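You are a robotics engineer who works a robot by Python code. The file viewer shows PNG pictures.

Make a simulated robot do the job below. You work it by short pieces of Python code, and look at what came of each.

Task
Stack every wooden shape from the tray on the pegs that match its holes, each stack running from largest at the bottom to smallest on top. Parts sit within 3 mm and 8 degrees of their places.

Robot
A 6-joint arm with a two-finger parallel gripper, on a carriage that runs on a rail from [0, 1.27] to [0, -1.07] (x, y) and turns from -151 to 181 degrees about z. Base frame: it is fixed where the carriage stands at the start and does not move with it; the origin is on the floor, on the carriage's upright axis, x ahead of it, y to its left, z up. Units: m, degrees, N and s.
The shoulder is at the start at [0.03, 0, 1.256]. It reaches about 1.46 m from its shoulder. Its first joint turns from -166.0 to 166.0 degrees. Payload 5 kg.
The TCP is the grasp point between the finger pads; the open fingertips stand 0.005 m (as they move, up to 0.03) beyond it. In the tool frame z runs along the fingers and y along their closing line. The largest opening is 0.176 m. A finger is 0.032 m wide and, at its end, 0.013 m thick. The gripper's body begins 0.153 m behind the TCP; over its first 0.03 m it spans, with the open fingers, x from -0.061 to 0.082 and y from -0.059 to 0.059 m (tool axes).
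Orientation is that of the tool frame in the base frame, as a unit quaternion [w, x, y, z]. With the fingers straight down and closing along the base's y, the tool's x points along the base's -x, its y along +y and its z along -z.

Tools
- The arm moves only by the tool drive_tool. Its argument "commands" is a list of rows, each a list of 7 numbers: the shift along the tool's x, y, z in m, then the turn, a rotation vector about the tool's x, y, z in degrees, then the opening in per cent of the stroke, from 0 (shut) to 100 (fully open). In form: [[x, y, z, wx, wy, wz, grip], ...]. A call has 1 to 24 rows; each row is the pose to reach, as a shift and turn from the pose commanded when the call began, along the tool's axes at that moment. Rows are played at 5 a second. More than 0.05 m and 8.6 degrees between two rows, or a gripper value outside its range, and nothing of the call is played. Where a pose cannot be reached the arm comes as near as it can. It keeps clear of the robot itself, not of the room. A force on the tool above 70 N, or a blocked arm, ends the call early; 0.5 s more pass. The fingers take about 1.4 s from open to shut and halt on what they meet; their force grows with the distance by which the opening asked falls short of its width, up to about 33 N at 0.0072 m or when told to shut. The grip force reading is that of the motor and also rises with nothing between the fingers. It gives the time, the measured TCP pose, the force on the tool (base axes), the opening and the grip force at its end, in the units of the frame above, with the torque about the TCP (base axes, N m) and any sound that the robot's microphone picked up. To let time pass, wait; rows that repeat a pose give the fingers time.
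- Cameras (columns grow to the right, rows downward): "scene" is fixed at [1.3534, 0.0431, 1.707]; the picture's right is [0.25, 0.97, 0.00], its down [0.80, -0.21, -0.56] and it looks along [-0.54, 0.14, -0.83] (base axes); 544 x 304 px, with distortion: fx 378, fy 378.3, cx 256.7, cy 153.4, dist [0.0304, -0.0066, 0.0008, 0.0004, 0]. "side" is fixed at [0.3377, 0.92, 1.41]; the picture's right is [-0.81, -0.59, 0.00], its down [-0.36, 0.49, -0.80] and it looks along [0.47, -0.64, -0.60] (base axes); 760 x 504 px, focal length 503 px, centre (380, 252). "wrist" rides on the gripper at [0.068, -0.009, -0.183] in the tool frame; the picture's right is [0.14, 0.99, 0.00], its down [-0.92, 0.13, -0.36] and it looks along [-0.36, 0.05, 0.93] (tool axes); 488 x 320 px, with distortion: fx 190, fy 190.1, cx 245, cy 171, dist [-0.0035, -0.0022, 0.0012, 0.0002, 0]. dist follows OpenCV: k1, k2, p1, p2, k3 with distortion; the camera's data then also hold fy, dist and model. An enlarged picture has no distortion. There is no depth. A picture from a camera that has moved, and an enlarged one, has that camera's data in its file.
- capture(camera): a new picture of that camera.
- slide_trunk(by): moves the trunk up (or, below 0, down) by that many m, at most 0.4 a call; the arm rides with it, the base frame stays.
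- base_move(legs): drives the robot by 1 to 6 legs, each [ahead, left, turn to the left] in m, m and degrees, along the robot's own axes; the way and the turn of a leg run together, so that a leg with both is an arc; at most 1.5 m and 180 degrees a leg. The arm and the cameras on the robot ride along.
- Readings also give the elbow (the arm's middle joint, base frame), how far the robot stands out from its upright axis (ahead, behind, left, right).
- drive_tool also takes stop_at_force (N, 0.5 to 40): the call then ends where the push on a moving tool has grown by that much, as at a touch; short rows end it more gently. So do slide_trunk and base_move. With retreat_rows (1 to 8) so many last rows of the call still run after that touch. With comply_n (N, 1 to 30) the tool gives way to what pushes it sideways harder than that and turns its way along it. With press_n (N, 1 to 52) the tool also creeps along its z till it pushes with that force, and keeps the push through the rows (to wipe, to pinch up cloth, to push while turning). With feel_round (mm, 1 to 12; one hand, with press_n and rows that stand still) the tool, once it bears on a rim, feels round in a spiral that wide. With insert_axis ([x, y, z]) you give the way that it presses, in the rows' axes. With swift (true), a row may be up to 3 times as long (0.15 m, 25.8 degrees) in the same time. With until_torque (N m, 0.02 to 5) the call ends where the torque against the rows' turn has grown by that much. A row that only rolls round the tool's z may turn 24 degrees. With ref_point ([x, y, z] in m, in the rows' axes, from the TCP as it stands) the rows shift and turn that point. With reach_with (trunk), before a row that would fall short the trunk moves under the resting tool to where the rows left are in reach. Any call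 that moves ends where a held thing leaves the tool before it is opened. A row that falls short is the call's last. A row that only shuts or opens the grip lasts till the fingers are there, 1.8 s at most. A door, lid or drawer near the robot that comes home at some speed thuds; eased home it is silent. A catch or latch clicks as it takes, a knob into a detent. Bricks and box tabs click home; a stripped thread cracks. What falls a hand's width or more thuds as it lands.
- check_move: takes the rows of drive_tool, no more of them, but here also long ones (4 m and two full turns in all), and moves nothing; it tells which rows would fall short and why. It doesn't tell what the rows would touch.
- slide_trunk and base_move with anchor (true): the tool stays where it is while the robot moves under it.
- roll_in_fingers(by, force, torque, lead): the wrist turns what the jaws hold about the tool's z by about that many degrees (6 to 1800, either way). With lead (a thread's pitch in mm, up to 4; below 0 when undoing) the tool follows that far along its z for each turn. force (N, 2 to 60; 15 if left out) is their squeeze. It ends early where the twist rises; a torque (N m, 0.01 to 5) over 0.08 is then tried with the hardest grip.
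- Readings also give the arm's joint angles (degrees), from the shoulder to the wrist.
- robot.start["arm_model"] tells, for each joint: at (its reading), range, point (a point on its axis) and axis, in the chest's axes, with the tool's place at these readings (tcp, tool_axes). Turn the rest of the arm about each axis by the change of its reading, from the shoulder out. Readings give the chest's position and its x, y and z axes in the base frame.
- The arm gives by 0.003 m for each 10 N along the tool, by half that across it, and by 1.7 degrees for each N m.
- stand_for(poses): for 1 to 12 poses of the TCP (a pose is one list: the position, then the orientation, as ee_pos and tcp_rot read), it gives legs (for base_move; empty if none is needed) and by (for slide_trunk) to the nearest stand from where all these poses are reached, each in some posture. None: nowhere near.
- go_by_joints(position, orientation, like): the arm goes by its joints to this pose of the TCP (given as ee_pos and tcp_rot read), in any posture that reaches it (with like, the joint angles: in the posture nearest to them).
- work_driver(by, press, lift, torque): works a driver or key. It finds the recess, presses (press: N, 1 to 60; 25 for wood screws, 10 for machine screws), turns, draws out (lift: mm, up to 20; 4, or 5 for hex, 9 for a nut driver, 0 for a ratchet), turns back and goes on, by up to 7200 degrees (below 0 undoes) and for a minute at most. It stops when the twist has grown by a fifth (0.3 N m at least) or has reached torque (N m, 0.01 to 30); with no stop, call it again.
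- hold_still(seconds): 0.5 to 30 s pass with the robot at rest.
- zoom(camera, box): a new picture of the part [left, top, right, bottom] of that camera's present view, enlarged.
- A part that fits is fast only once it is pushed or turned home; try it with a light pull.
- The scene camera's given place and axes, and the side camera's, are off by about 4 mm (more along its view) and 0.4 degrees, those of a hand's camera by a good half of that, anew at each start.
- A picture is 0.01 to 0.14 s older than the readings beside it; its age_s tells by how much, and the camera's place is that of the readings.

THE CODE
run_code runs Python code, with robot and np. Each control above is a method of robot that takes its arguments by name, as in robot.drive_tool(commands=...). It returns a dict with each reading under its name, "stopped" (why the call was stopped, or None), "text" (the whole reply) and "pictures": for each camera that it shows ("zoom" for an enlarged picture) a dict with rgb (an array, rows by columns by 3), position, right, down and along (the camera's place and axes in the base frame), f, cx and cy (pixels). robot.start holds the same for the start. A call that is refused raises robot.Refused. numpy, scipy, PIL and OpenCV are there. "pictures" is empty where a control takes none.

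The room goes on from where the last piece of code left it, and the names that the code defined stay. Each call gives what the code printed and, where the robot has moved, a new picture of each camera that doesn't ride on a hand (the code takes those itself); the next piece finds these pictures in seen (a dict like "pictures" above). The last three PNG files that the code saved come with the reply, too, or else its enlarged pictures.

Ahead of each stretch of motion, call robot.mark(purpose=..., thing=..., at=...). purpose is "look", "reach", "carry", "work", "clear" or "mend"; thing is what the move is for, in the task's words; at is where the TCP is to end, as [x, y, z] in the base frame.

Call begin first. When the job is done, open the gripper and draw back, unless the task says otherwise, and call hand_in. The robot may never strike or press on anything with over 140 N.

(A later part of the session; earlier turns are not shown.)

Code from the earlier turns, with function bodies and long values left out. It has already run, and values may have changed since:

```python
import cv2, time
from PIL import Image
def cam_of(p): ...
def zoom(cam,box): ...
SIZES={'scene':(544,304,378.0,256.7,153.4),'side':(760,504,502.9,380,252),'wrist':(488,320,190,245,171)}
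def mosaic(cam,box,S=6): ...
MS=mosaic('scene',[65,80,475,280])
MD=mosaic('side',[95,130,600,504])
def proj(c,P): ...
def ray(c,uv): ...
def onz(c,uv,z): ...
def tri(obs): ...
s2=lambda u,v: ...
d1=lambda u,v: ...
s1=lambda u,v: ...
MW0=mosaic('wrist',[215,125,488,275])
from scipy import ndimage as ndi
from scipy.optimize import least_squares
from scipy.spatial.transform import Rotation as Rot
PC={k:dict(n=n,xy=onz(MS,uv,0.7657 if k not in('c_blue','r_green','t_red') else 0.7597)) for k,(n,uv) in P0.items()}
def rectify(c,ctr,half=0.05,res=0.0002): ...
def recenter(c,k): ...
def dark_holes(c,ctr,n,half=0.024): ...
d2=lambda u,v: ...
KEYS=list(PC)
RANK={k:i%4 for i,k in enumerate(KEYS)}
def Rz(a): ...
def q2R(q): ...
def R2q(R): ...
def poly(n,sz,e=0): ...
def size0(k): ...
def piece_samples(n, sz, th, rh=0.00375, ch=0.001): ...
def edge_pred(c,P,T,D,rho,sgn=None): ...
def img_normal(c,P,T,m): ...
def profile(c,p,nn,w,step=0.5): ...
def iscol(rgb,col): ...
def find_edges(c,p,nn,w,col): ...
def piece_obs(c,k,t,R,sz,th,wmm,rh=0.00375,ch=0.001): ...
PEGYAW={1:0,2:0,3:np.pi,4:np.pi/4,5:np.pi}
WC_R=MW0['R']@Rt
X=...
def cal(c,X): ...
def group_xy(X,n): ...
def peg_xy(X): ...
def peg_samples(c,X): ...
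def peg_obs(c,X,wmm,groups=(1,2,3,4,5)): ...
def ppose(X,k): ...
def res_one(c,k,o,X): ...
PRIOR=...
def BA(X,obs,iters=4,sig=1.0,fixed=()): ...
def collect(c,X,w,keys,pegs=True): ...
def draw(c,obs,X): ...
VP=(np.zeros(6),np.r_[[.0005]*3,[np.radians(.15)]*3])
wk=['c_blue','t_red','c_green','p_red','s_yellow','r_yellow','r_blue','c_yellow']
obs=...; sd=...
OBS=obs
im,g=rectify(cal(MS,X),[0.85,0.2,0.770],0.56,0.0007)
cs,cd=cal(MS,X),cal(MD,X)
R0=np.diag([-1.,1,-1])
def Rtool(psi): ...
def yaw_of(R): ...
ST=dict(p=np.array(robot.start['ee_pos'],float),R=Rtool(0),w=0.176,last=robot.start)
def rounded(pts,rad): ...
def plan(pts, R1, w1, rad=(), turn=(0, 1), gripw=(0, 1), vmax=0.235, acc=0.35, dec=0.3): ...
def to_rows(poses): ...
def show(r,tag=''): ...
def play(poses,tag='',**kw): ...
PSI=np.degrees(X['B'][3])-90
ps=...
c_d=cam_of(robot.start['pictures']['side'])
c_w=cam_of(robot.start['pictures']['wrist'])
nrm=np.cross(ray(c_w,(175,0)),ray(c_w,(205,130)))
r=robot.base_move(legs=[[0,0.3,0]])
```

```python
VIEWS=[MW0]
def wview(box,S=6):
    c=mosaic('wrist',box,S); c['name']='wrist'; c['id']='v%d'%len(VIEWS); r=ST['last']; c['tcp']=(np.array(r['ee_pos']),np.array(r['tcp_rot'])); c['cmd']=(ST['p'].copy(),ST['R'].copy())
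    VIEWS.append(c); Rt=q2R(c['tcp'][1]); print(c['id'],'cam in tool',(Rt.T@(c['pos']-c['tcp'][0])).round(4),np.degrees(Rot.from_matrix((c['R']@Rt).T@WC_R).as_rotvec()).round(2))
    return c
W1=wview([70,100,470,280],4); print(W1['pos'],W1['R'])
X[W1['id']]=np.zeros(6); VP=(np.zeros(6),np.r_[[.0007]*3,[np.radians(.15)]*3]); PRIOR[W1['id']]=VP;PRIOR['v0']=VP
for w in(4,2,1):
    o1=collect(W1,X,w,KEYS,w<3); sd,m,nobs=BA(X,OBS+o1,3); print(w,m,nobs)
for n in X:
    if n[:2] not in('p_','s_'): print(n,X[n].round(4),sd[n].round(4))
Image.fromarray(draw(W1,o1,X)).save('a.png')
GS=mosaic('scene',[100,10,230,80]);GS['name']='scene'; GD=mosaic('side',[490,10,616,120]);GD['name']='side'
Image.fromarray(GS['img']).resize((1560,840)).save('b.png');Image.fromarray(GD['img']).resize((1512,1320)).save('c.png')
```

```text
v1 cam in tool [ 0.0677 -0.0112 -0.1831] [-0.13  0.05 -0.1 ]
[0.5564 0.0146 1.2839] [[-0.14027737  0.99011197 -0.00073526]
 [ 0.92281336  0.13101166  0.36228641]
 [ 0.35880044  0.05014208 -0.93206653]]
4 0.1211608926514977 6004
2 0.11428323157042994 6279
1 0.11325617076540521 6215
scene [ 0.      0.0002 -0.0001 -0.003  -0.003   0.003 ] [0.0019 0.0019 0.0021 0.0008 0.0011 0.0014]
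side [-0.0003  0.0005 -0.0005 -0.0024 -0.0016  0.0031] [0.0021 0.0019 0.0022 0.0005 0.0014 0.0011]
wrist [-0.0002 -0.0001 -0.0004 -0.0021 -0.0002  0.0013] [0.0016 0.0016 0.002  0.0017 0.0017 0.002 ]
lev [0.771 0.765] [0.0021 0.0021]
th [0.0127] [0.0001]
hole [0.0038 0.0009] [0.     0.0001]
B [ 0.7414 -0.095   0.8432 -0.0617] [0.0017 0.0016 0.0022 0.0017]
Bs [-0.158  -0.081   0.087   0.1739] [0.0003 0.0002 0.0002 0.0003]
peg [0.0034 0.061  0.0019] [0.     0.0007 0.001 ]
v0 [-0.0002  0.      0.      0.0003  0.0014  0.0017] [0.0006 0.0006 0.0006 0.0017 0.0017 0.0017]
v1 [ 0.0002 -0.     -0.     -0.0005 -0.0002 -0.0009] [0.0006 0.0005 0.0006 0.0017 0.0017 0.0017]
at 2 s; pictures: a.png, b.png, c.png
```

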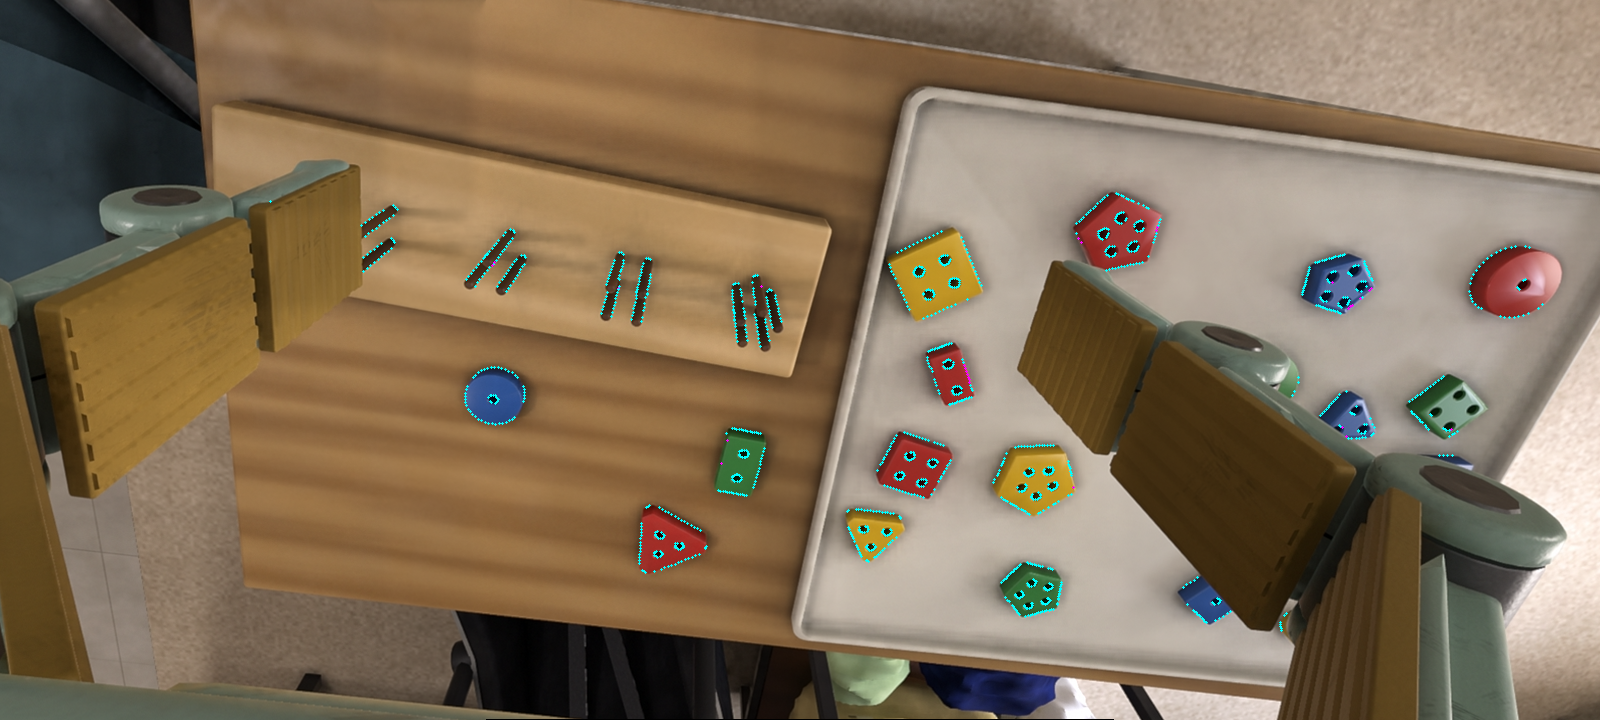

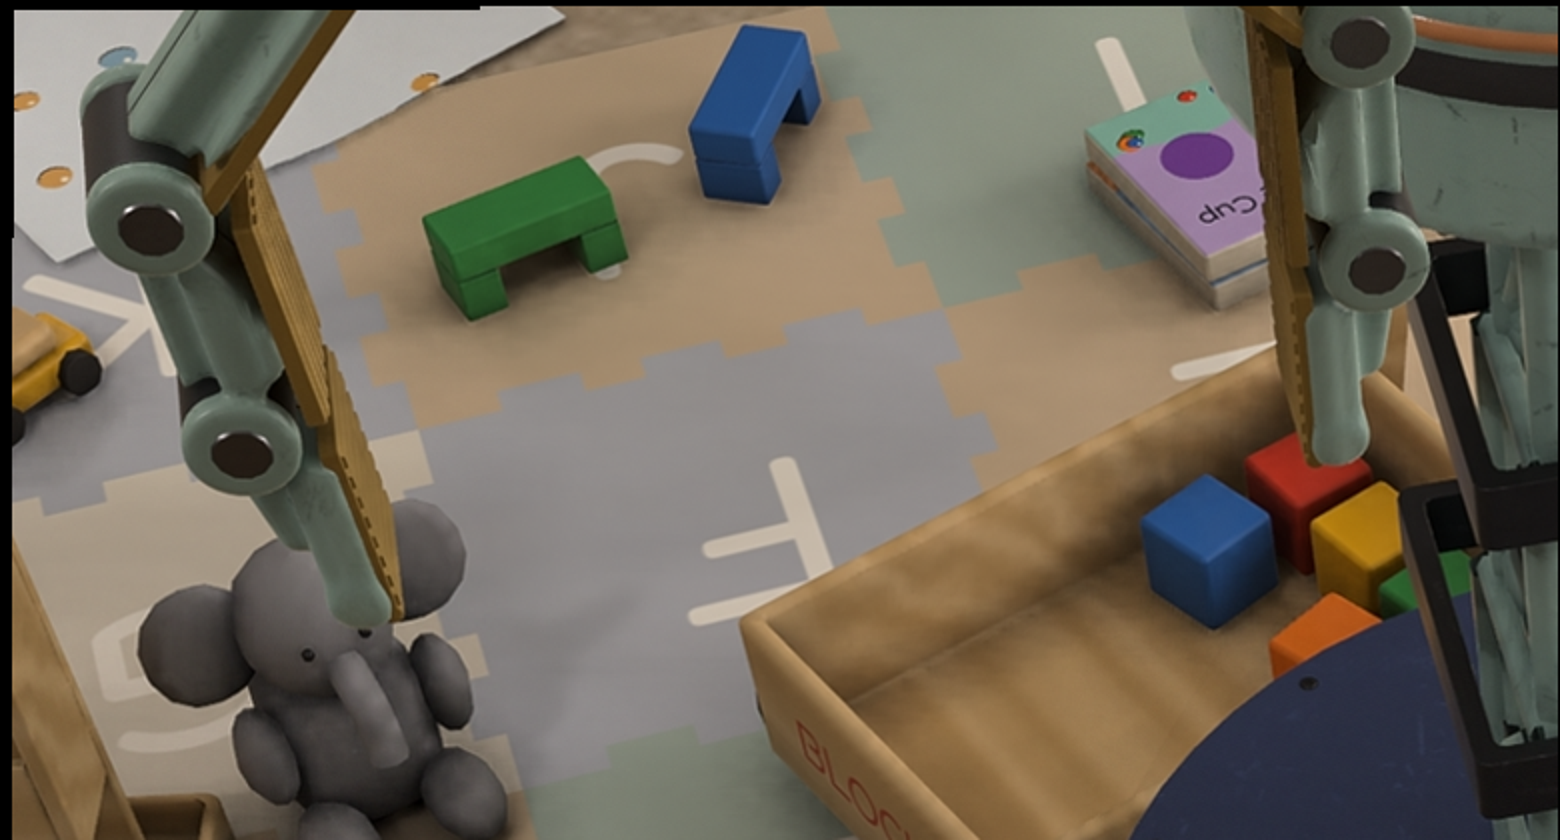

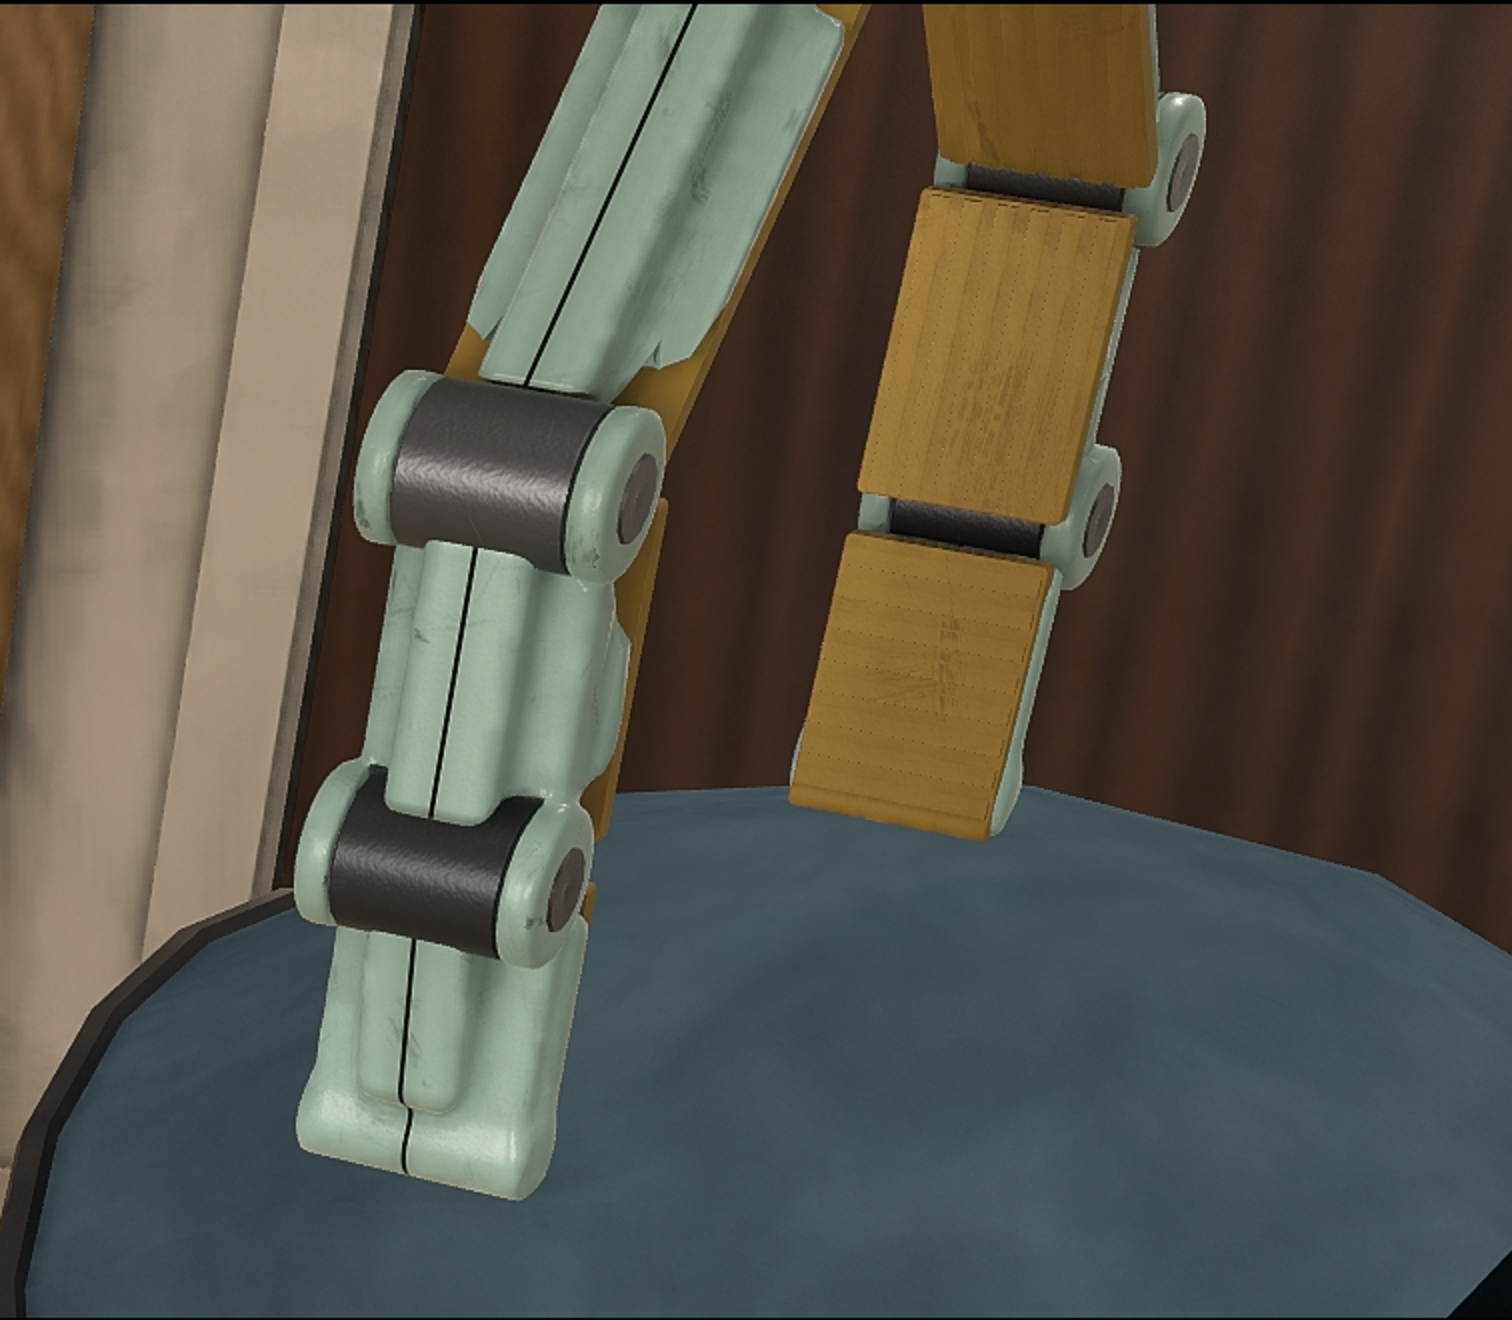

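```python
OBS=OBS+o1
w1,gs,gd=cal(W1,X),cal(GS,X),cal(GD,X)
print(tri([(w1,(360,166)),(gd,(988/2,842/2))]))
print(tri([(w1,(362,287)),(gd,(790/2,803/2)),(gs,(201,309))]))
print(tri([(w1,(1018,370)),(gs,(653,231.5))]))
ST['p']=np.array([0.6246,0.0246,1.1010]); ST['R']=Rtool(0.063)
p=np.r_[X['p_c_green'][:2],0.83]
robot.mark(purpose='reach',thing='largest round wooden shape (green)',at=[float(p[0]),float(p[1]),0.79])
tr=plan([p+[0,0,0.06],p],Rtool(PSI),0.074,rad=[(0.25,0.05)],turn=(0,-0.04),gripw=(0,-0.08)); print(len(tr))
print(np.array([q[0] for q in tr]).round(3))
print(robot.check_move(commands=to_rows(tr))['text'])
r=play(tr,'hover'); print(r['text'],r['pictures'].keys())
```

```text
(array([ 0.60783135, -0.06322855,  1.09899192]), [np.float64(0.00042263982486779315), np.float64(0.00042263982486792493)])
(array([ 0.63998857, -0.06333025,  1.09906186]), [np.float64(0.0005951148919615273), np.float64(0.0005559607086778763), np.float64(0.0001430583729455858)])
(array([0.63969911, 0.11334424, 1.09959324]), [np.float64(6.607047721743374e-05), np.float64(6.607047721729846e-05)])
17
[[0.627 0.031 1.098]
 [0.633 0.05  1.089]
 [0.643 0.081 1.075]
 [0.657 0.12  1.056]
 [0.669 0.156 1.039]
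 [0.68  0.19  1.024]
 [0.69  0.221 1.009]
 [0.701 0.252 0.994]
 [0.711 0.283 0.98 ]
 [0.722 0.314 0.964]
 [0.733 0.347 0.947]
 [0.744 0.382 0.927]
 [0.757 0.42  0.903]
 [0.768 0.452 0.878]
 [0.774 0.47  0.855]
 [0.775 0.475 0.837]
 [0.775 0.475 0.83 ]]
every row is in reach
hover t 6.1 pos [0.7732, 0.474, 0.8303] err mm [-2.2 -0.6  0.3] rot err [ 0.08  0.08 -0.08] F [-0.1, 0.4, 0.6] M [0.02, 0.04, 0.02] w 0.0735 ff 0.1 stop None
time_s: 6.1
ee_pos: [0.7732, 0.474, 0.8303]
tcp_rot: [-0.001, 0.729, 0.684, 0.0]
ft_force: [-0.1, 0.4, 0.6]
moment: [0.02, 0.04, 0.02]
gripper_width: 0.0735
finger_force: 0.1
joint angles: [-13.1, 55.3, 0.0, 104.4, 0.0, 20.4, 106.7]
elbow: [0.5754, 0.4279, 1.5894]
joints allow a turn about the tool's z of: [60.0, -280.0]
trunk travel left (down, up): [-0.223, 0.127]
robot x, y, heading: [-0.001, 0.3009, 0.1]
stands out: [0.841, 0.247, 1.2, 1.6]
chest position: [0.0002, 0.3, 1.2564]
chest axes: [[1.0, 0.0011, 0.0001], [-0.0011, 1.0, 0.0001], [-0.0001, -0.0001, 1.0]] dict_keys([])
at 6 s; pictures: scene, side
```

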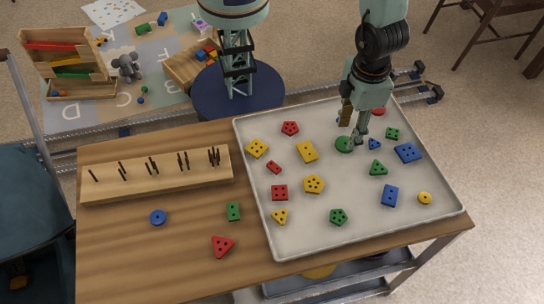

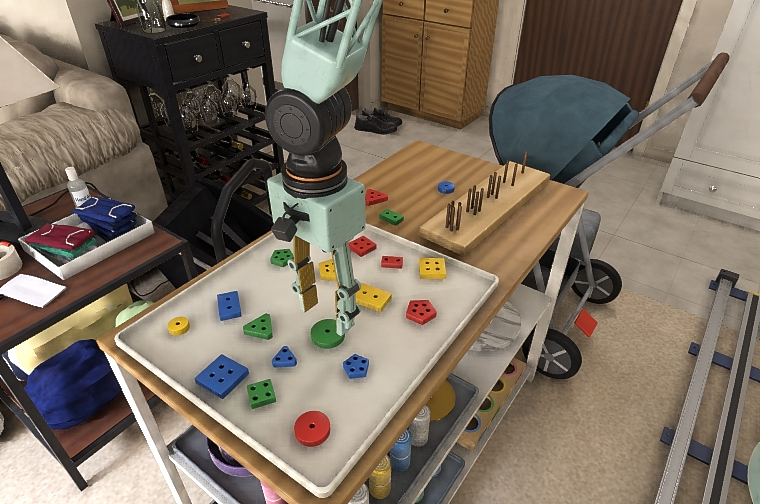

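```python
W2=wview([40,10,470,280],4); print(W2['pos'])
X[W2['id']]=np.zeros(6); VP=(np.zeros(6),np.r_[[.0005]*3,[np.radians(.1)]*3])
for v in VIEWS: PRIOR[v['id']]=VP
for w in(5,3,2,1,0.6):
    o2=collect(W2,X,w,KEYS,False); sd,m,nobs=BA(X,OBS+o2,3); print(w,m,nobs)
for n in X:
    if n[:2] not in('p_','s_'): print(n,X[n].round(4),sd[n].round(4))
Image.fromarray(draw(W2,o2,X)).save('a.png')
def fview(name,P,S=6):
    W,H,f0,cx0,cy0=SIZES[name]; M={'scene':MS,'side':MD}[name]; q=cal(M,X); uv=(proj(q,P)-[M['cx'],M['cy']])/6+[cx0,cy0]
    z=zoom(name,[uv[0]-W/S/2,uv[1]-H/S/2,uv[0]+W/S/2,uv[1]+H/S/2])
    return dict(pos=M['pos'],R=M['R'],f=z['f'],cx=z['cx'],cy=z['cy'],img=z['rgb'],name=name)
GS=fview('scene',ST['p']-[0,0,0.035]);GD=fview('side',ST['p']-[0,0,0.035])
Image.fromarray(GS['img']).resize((1088,614),Image.BICUBIC).save('b.png');Image.fromarray(GD['img']).resize((1520,1008),Image.BICUBIC).save('c.png');print(GS['img'].shape,GD['img'].shape)
```

```text
v2 cam in tool [ 0.0674 -0.01   -0.1842] [-0.08 -0.02 -0.09]
[0.7678 0.5416 1.0146]
5 0.12050056374130233 7130
3 0.1137746770253769 7189
2 0.11335935085236072 7190
1 0.11366448086067223 7184
0.6 0.11233734102932169 7171
scene [-0.0005 -0.0001  0.0003 -0.0031 -0.003   0.003 ] [0.001  0.0013 0.0018 0.0007 0.001  0.0012]
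side [ 0.0003  0.0002 -0.0002 -0.0024 -0.0015  0.003 ] [0.0016 0.0016 0.0017 0.0004 0.0012 0.0009]
wrist [-0.0004 -0.0004 -0.0005 -0.0024  0.0001  0.0022] [0.0008 0.001  0.0018 0.001  0.0011 0.0016]
lev [0.7713 0.7653] [0.002 0.002]
th [0.0127] [0.0001]
hole [0.0038 0.0009] [0.     0.0001]
B [ 0.741  -0.0953  0.8435 -0.0617] [0.0006 0.0006 0.0021 0.0015]
Bs [-0.1579 -0.081   0.0869  0.1739] [0.0003 0.0002 0.0002 0.0002]
peg [0.0034 0.061  0.0019] [0.     0.0007 0.001 ]
v0 [-0.0002  0.0001  0.0001  0.0009  0.0011  0.001 ] [0.0004 0.0004 0.0004 0.001  0.0011 0.001 ]
v1 [ 0.0002 -0.0001  0.0001  0.0001 -0.0005 -0.0016] [0.0004 0.0004 0.0004 0.0011 0.0011 0.001 ]
v2 [ 0.      0.     -0.0002 -0.0001  0.0012  0.0012] [0.0005 0.0005 0.0004 0.0011 0.0011 0.001 ]
(307, 544, 3) (504, 760, 3)
at 6 s; pictures: a.png, b.png, c.png
```

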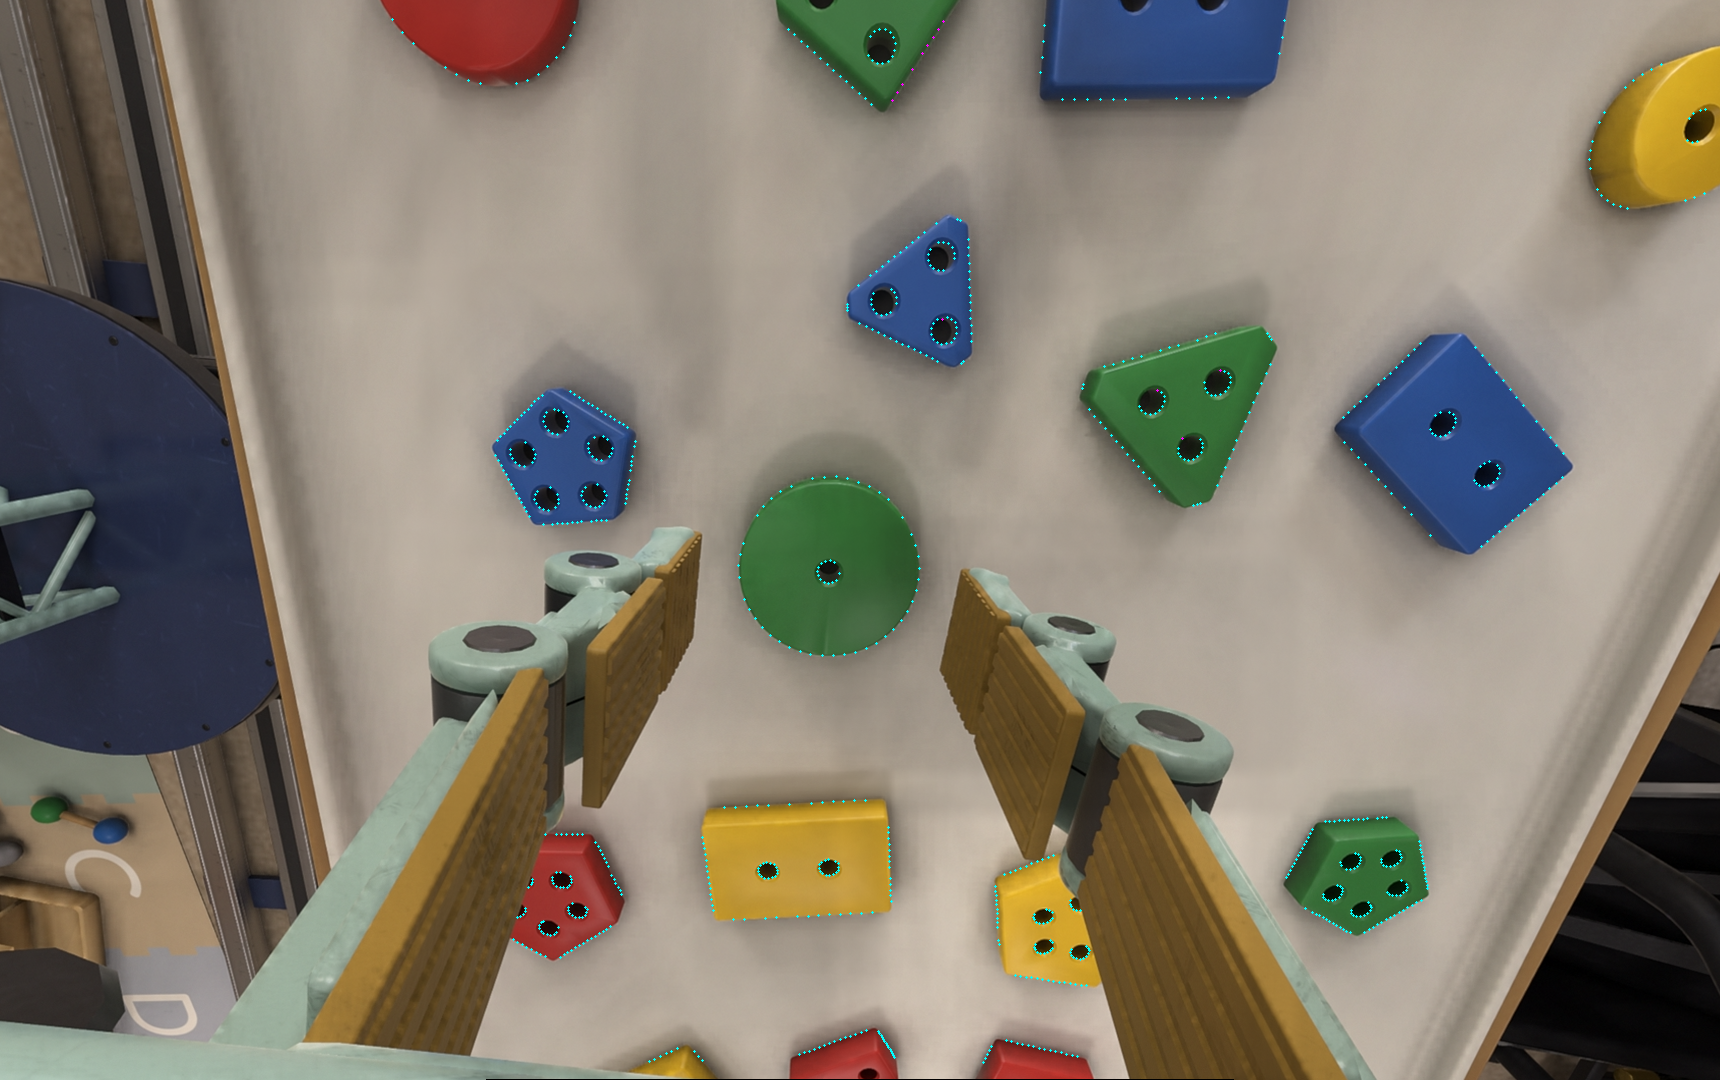

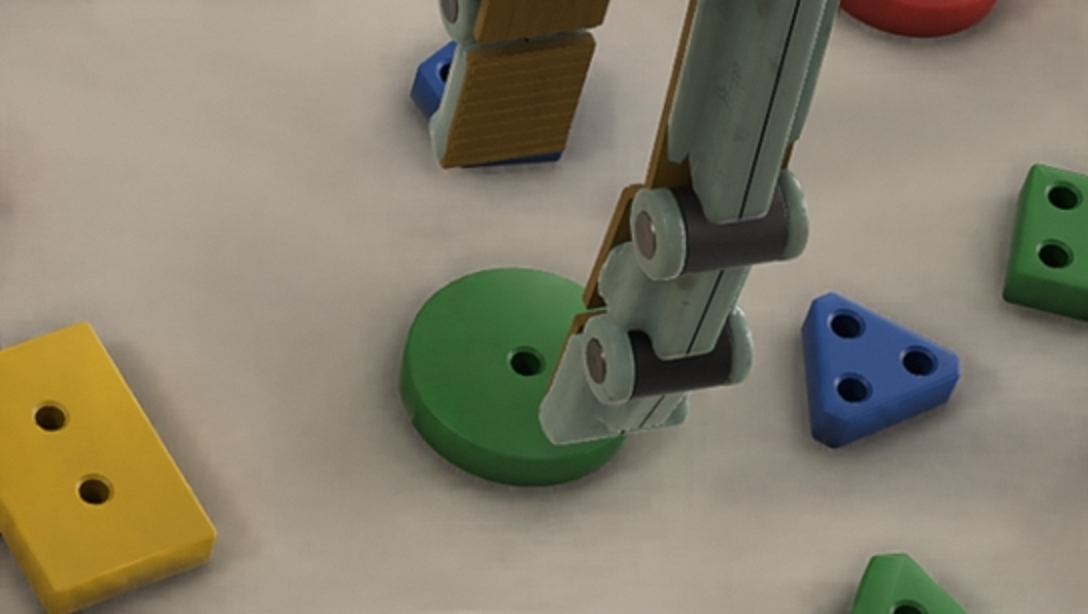

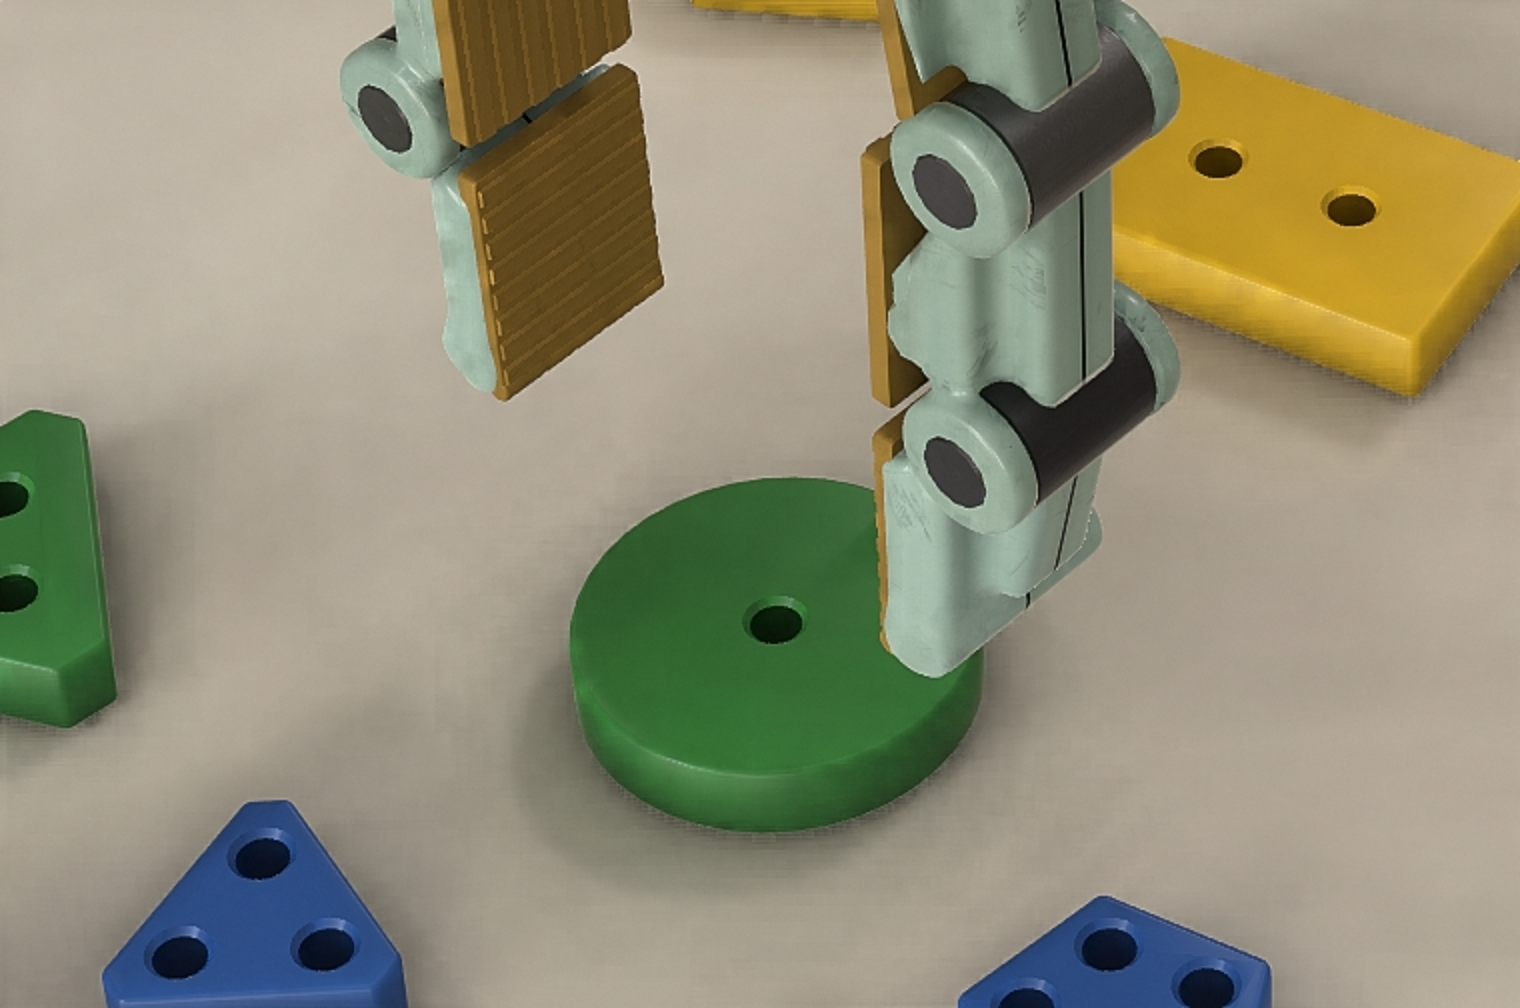

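```python
OBS=OBS+o2
w2,gs,gd=cal(W2,X),cal(GS,X),cal(GD,X)
h=lambda u,v:((u-.5)/2,(v-.5)/2)
C=[tri([(w2,(962,570)),(gd,h(507,402))]),tri([(w2,(939,668)),(gd,h(664,284))]),tri([(w2,(702,533)),(gs,h(561,152))]),tri([(w2,(694,634)),(gs,h(443,169))])]
for c in C: print(c)
C=np.array([c[0] for c in C]); mid=C.mean(0); print(mid, np.linalg.norm(C[0]-C[2]),np.linalg.norm(C[1]-C[3]),np.degrees(np.arctan2(*(C[0]+C[1]-C[2]-C[3])[[1,0]])))
print('tip mid in cmd tool',ST['R'].T@(mid-ST['p']),'piece',X['p_c_green'])
for v in VIEWS:
    c=cal(v,X); cmd=v.get('cmd',(np.array([0.6244,-0.2747,1.101]),Rtool(0)))
    print(cmd[1].T@(c['pos']-cmd[0]),cmd[1].T@(v['pos']-cmd[0]),np.degrees(Rot.from_matrix((c['R']@cmd[1]).T@WC_R).as_rotvec()).round(2))
print('tips rel cam',ST['R'].T@(mid-w2['pos']), Rtool(0.06).T@(np.array([0.6238,0.025,1.0992])-w1['pos']))
# knuckle axes
print(ST['R'].T@(tri([(w2,(1071,625)),(gd,h(385,118))])[0]-ST['p']),ST['R'].T@(tri([(w2,(499,638)),(gd,h(945,191))])[0]-ST['p']),ST['R'].T@(tri([(w2,(593,561)),(gd,h(954,472))])[0]-ST['p']))
```

```text
(array([0.81207579, 0.48694463, 0.8037889 ]), [np.float64(6.643141938711309e-05), np.float64(6.643141938715501e-05)])
(array([0.80904535, 0.45679849, 0.80588602]), [np.float64(0.00019971096304029375), np.float64(0.00019971096304034755)])
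(array([0.73741361, 0.49181111, 0.80430563]), [np.float64(0.00017383000146346998), np.float64(0.0001738300014635461)])
(array([0.73548536, 0.46115287, 0.80438107]), [np.float64(0.00046987716787881334), np.float64(0.0004698771678787742)])
[0.77350503 0.47417677 0.80459041] 0.07482240017095619 0.07370411761743413 -3.5597662306465065
tip mid in cmd tool [-0.00050417 -0.00190323  0.02540959] piece [0.7750063  0.47400954 0.00057248]
[ 0.06837077 -0.01138727 -0.18366337] [ 0.0679 -0.0108 -0.1831] [ 0.02  0.19 -0.17]
[ 0.06806372 -0.0114691  -0.18350298] [ 0.0677 -0.011  -0.1831] [ 0.05  0.15 -0.23]
[ 0.06696816 -0.01208632 -0.18475508] [ 0.066434   -0.01178858 -0.1846    ] [ 0.14  0.18 -0.18]
tips rel cam [-0.06747233  0.01018309  0.21016468] [-0.06740333  0.01046949  0.18502445]
[ 0.01661808  0.0529058  -0.01959565] [ 0.01664134 -0.05786807 -0.06972583] [ 0.01653097 -0.05665305 -0.01972947]
at 6 s; pictures: none, as the robot has not moved
```

```python
CAMR=Rot.from_matrix([cal(v,X)['R']@v.get('cmd',(0,Rtool(0)))[1] for v in VIEWS]).mean().as_matrix()
CAMT=np.array([0.0674,-0.0103,-0.1835])
def tool_from_cam(c):
    R=c['R'].T@CAMR; return c['pos']-R@CAMT,R
print(tool_from_cam(w2)[0]-ST['p'])
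ST['p']=ST['p']+[-0.0016,-0.0003,0.0008]
TH=0.013; GZ=0.0175
def width(k):
    n=PC[k]['n']; a,b=X['s_'+k]+0.00012
    return {1:2*a,2:2*a,3:a+b,4:2*a,5:a+a/np.cos(np.pi/5)}[n]
k='c_green'; t,_=ppose(X,k); g=t+[0,0,GZ]
robot.mark(purpose='reach',thing='largest round wooden shape (green)',at=g.tolist())
tr=plan([g],ST['R'],ST['w']); tr.append((g,ST['R'],width(k)-0.008)); print(len(tr))
r=play(tr,'grip')
GS=fview('scene',t);GD=fview('side',t)
W3=wview([150,60,350,230],4)
Image.fromarray(W3['img']).save('a.png');Image.fromarray(GS['img']).save('b.png');Image.fromarray(GD['img']).save('c.png')
```

```text
[-0.00204952 -0.00028199  0.00123324]
5
grip t 8.4 pos [0.7759, 0.4744, 0.787] err mm [ 0.9  0.4 -1.8] rot err [ 0.08  0.08 -0.  ] F [1.4, 0.1, 0.4] M [0.0, -0.02, 0.02] w 0.06 ff 32.0 stop None
v3 cam in tool [ 0.067  -0.0091 -0.1825] [-0.04 -0.04 -0.12]
at 8 s; pictures: scene, side, a.png, b.png, c.png
```

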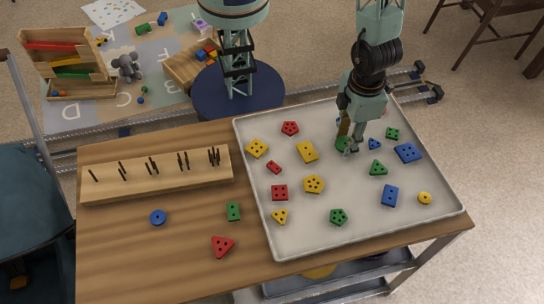

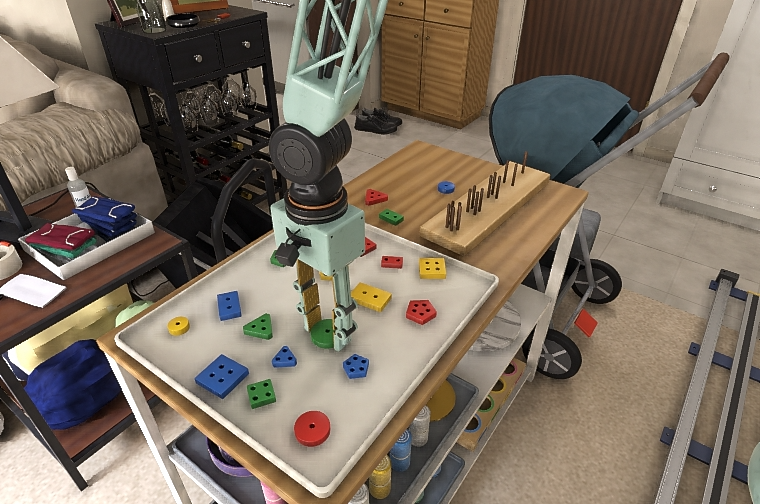

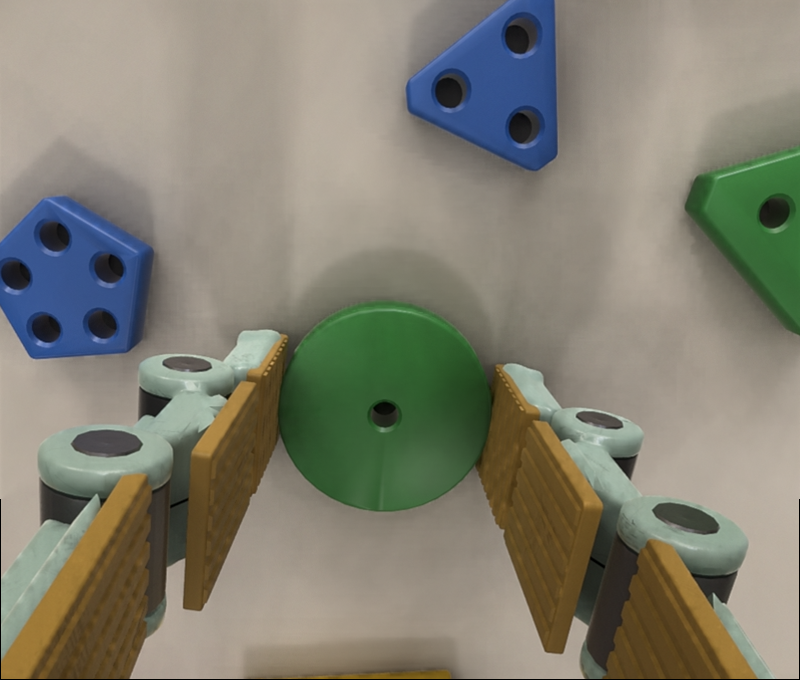

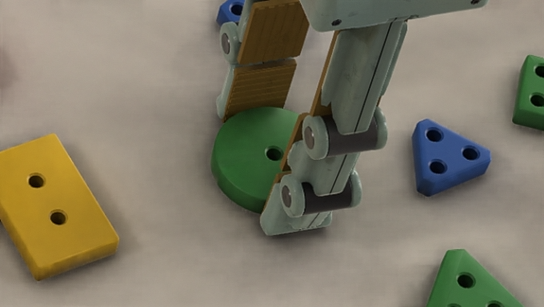

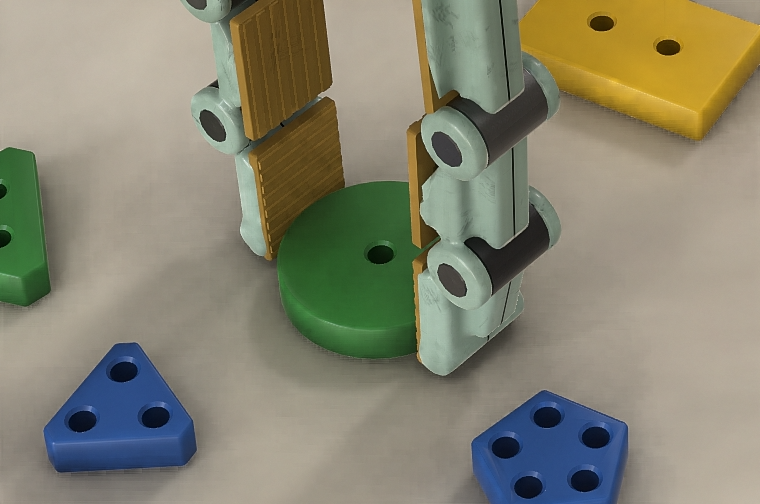

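```python
POSE={k:ppose(X,k) for k in KEYS}; PLACED=[]
SAMP={k:piece_samples(PC[k]['n'],X['s_'+k],X['th'][0],*X['hole']) for k in KEYS}
def pobs(c,k,t,R,w): return piece_obs(c,k,t,R,X['s_'+k],X['th'][0],w,*X['hole'])
def pres(c,k,t,R,o):
    P,T,D,rho,_=SAMP[k]; i=o['idx']
    if len(i)==0: return np.zeros(0)
    return ((edge_pred(c,P[i]@R.T+t,T[i]@R.T,None,rho[i],o['sgn'])[0]-o['e'])*o['n']).sum(1)
def moved(c,e,piv):
    o=dict(c); dR=Rot.from_rotvec(e[3:]).as_matrix(); o['pos']=piv+e[:3]+dR@(c['pos']-piv); o['R']=c['R']@dR.T; return o
def inview(c,t,m=40):
    if (t-c['pos'])@c['R'][2]<0.05: return False
    u,v=proj(c,t); H,W=c['img'].shape[:2]; return -m<u<W+m and -m<v<H+m
def mark_pts(im,o,r):
    for e,ri in zip(o['e'],r): cv2.circle(im,(int(round(e[0])),int(round(e[1]))),1,(0,255,255) if abs(ri)<1 else (255,0,255),-1)
def rob(r,s=0.4): return np.sign(r)*np.sqrt(np.log1p((r/s)**2))*s
def locate(W,skip=(),pegs=True,placed=False):
    c0=cal(W,X); e=np.zeros(6); piv=ST['p']; sg=np.r_[[.001]*3,[np.radians(.12)]*3]
    for w in(2,1,0.6):
        c=moved(c0,e,piv)
        ob=[(k,pobs(c,k,*POSE[k],w)) for k in KEYS if k not in skip and (placed or k not in PLACED) and inview(c,POSE[k][0])]
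        ob=[(k,o) for k,o in ob if len(o['idx'])>12]
        po=peg_obs(c,X,w) if pegs else None
        def f(z):
            c=moved(c0,z*sg,piv)
            return np.hstack([rob(pres(c,k,*POSE[k],o)) for k,o in ob]+([rob(res_one(c,'pegs',po,X))] if pegs and len(po['idx']) else [])+[z])
        e=least_squares(f,e/sg).x*sg
    c=moved(c0,e,piv); im=W['img'].copy(); rr=[]
    for k,o in ob: r=pres(c,k,*POSE[k],o); mark_pts(im,o,r); rr+=list(r)
    if pegs and len(po['idx']): r=res_one(c,'pegs',po,X); mark_pts(im,po,r); rr+=list(r); pm=(len(r),np.median(np.abs(r)).round(2))
    else: pm=None
    c['vis']=im; p,R=tool_from_cam(c)
    print('  hand-cmd mm',((p-ST['p'])*1e3).round(2),'deg',np.degrees(Rot.from_matrix(R@ST['R'].T).as_rotvec()).round(2),'| vs reading',(e[:3]*1e3).round(2),np.degrees(e[3:]).round(2),'n',len(rr),'med',np.median(np.abs(rr)).round(2),'pegs',pm)
    return c
def fit_piece(k,cams,t0,R0_,ws=(3,1.5,0.8,0.6),sg=np.r_[.003,.003,.002,np.radians([1.5,1.5,3])]):
    z=np.zeros(6)
    def pose(z):
        e=z*sg
        if PC[k]['n']==1: e[5]=0
        return t0+e[:3],Rot.from_rotvec(e[3:]).as_matrix()@R0_
    for w in ws:
        ob=[pobs(c,k,*pose(z),w) for c in cams]
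        z=least_squares(lambda z:np.hstack([rob(pres(c,k,*pose(z),o),max(0.4,w*0.6)) for c,o in zip(cams,ob)]+[z]),z).x
    t,R=pose(z); info=[]
    for c,o in zip(cams,ob):
        r=pres(c,k,t,R,o); c.setdefault('vis',c['img'].copy()); mark_pts(c['vis'],o,r); info.append((len(r),float(np.median(np.abs(r)).round(2)) if len(r) else None))
    return t,R,info
c3=locate(W3,skip=[k],pegs=False)
t,R,info=fit_piece(k,[c3,cal(GS,X),cal(GD,X)],*POSE[k]); print((t-POSE[k][0])*1e3,np.degrees(Rot.from_matrix(R@POSE[k][1].T).as_rotvec()),info)
hp,hR=tool_from_cam(c3); print('in hand',hR.T@(t-hp))
print('tip',tri([(c3,(496,366)),(cal(GD,X),(270,261))]),'floor',X['lev'][0]-TH)
```

```text
hand-cmd mm [-0.06  0.55 -0.82] deg [0.01 0.02 0.02] | vs reading [-1.86  0.39  1.54] [ 0.02 -0.01 -0.02] n 217 med 0.1 pegs None
[0.01622997 0.07336623 0.10588678] [-0.24539923  0.16514855 -0.        ] [(53, 0.16), (34, 0.13), (38, 0.19)]
in hand [-0.00047182  0.00011637  0.01657806]
tip (array([0.80630761, 0.48786186, 0.75997657]), [np.float64(0.0003025275035771515), np.float64(0.0003025275035774313)]) floor 0.7583267636461624
at 8 s; pictures: none, as the robot has not moved
```

```python
GZ=0.018; ZT=0.908
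NAMES={k:('largest','second largest','second smallest','smallest')[RANK[k]]+' '+{'c':'round','r':'oblong','t':'triangular','s':'square','p':'five-sided'}[k[0]]+' wooden shape ('+k[2:]+')' for k in KEYS}
def clearance(tr,skipn=None):
    P=np.array([ST['p']]+[q[0] for q in tr]); P=np.vstack([np.linspace(P[i],P[i+1],8) for i in range(len(P)-1)]); m=1
    for n in range(1,6):
        gq=group_xy(X,n); d=np.abs((P-gq)@Rz(X['B'][3])); near=(d[:,0]<0.085)&(d[:,1]<0.062)
        if n==skipn: near&=np.linalg.norm(d[:,:2],axis=1)>0.012
        if near.any(): m=min(m,(P[near,2]-0.031-gq[2]).min())
    return m
HELD=dict(k=k,t=hR.T@(t-hp),R=hR.T@R)
def carry(psi=None,r1=(0.10,0.22)):
    k=HELD['k']; n=PC[k]['n']; gq=group_xy(X,n); psi=PSI if psi is None else psi
    R1=Rtool(psi)
    if n>1:
        M=R1@HELD['R']; d=(X['B'][3]+PEGYAW[n]-np.arctan2(M[1,0],M[0,0])+np.pi/n)%(2*np.pi/n)-np.pi/n; R1=Rz(d)@R1; print('  yaw trim',np.degrees(d).round(2)); assert abs(d)<0.15
    p=gq+[0,0,0.006+TH]-R1@HELD['t']-BIAS
    a=np.r_[ST['p'][:2],ZT]; b=np.r_[p[:2],ZT]
    for s in(1,.7,.5,.35,.25,.15):
        tr=plan([a,b,p],R1,ST['w'],rad=[(r1[0],r1[1]*s),(0.07,0.028)],turn=(0.025,-0.02))
        if clearance(tr,n)>0.014: break
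    else: raise Exception('clearance %f'%clearance(tr,n))
    end=p-[0,0,0.006+X['peg'][1]-TH*RANK[k]]
    robot.mark(purpose='carry',thing=NAMES[k],at=end.tolist())
    r=play(tr,'carry %d rows'%len(tr)); assert not r['stopped']
def measure_held(box=[150,40,350,250],save=True):
    k=HELD['k']; n=PC[k]['n']
    W=wview(box,4); c=locate(W,skip=[k],placed=True); hp,hR=tool_from_cam(c)
    t0,Rp=hp+hR@HELD['t'],hR@HELD['R']
    gs,gd=cal(fview('scene',t0-[0,0,0.02]),X),cal(fview('side',t0-[0,0,0.02]),X)
    t1,R1,info1=fit_piece(k,[c],t0,Rp)
    t,R,info=fit_piece(k,[c,gs,gd],t1,R1,ws=(1.5,0.8,0.6))
    gq=group_xy(X,n); bot=t-R[:,2]*TH
    dy=0 if n==1 else (X['B'][3]+PEGYAW[n]-np.arctan2(R[1,0],R[0,0])+np.pi/n)%(2*np.pi/n)-np.pi/n
    pr=[]
    for q in(gs,gd):
        po=peg_obs(q,X,1); rr=res_one(q,'pegs',po,X); mark_pts(q['vis'],po,rr); pr.append((len(rr),float(np.median(np.abs(rr)).round(2))))
    print('  bottom-pegs mm',((bot-gq)*1e3).round(2),'yaw err',np.degrees(dy).round(2),'tilt',np.degrees(R[:2,2]).round(2),info,'wrist-only diff',((t1-t)*1e3).round(2),'slip',((t-t0)*1e3).round(2),'pegs',pr)
    HELD.update(t=hR.T@(t-hp),R=hR.T@R,off=bot-gq,dy=dy,Rw=R,bot=bot,info=info,pr=pr,hp=hp)
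    if save: sheet([c['vis'],gs['vis'],gd['vis']],'m.png')
def sheet(ims,fn):
    a,b,c=ims; H=max(a.shape[0],b.shape[0]+c.shape[0]); o=np.zeros((H,a.shape[1]+max(b.shape[1],c.shape[1]),3),np.uint8)
    o[:a.shape[0],:a.shape[1]]=a; x=a.shape[1]; o[:b.shape[0],x:x+b.shape[1]]=b; o[b.shape[0]:b.shape[0]+c.shape[0],x:x+c.shape[1]]=c
    Image.fromarray(o).save(fn)
BIAS=np.zeros(3)
carry(); measure_held()
```

```text
carry 21 rows t 13.2 pos [0.7325, -0.2508, 0.8776] err mm [ 1.3  1.7 -1.4] rot err [ 0.08  0.08 -0.  ] F [-0.3, -0.2, 0.2] M [0.0, 0.04, 0.01] w 0.06 ff 32.0 stop None
v4 cam in tool [ 0.066  -0.0097 -0.1831] [-0.06 -0.12 -0.07]
  hand-cmd mm [ 1.05  1.26 -1.6 ] deg [-0.06  0.02  0.01] | vs reading [-0.55  1.06 -0.32] [0.02 0.   0.02] n 41 med 0.38 pegs (41, np.float64(0.38))
  bottom-pegs mm [0.95 1.41 5.44] yaw err 0.0 tilt [-0.04  0.11] [(52, 0.41), (22, 0.42), (43, 0.18)] wrist-only diff [ 0.1  -0.13 -0.82] slip [-0.11  0.18  1.04] pegs [(56, 0.1), (130, 0.13)]
at 13 s; pictures: scene, side, m.png
```

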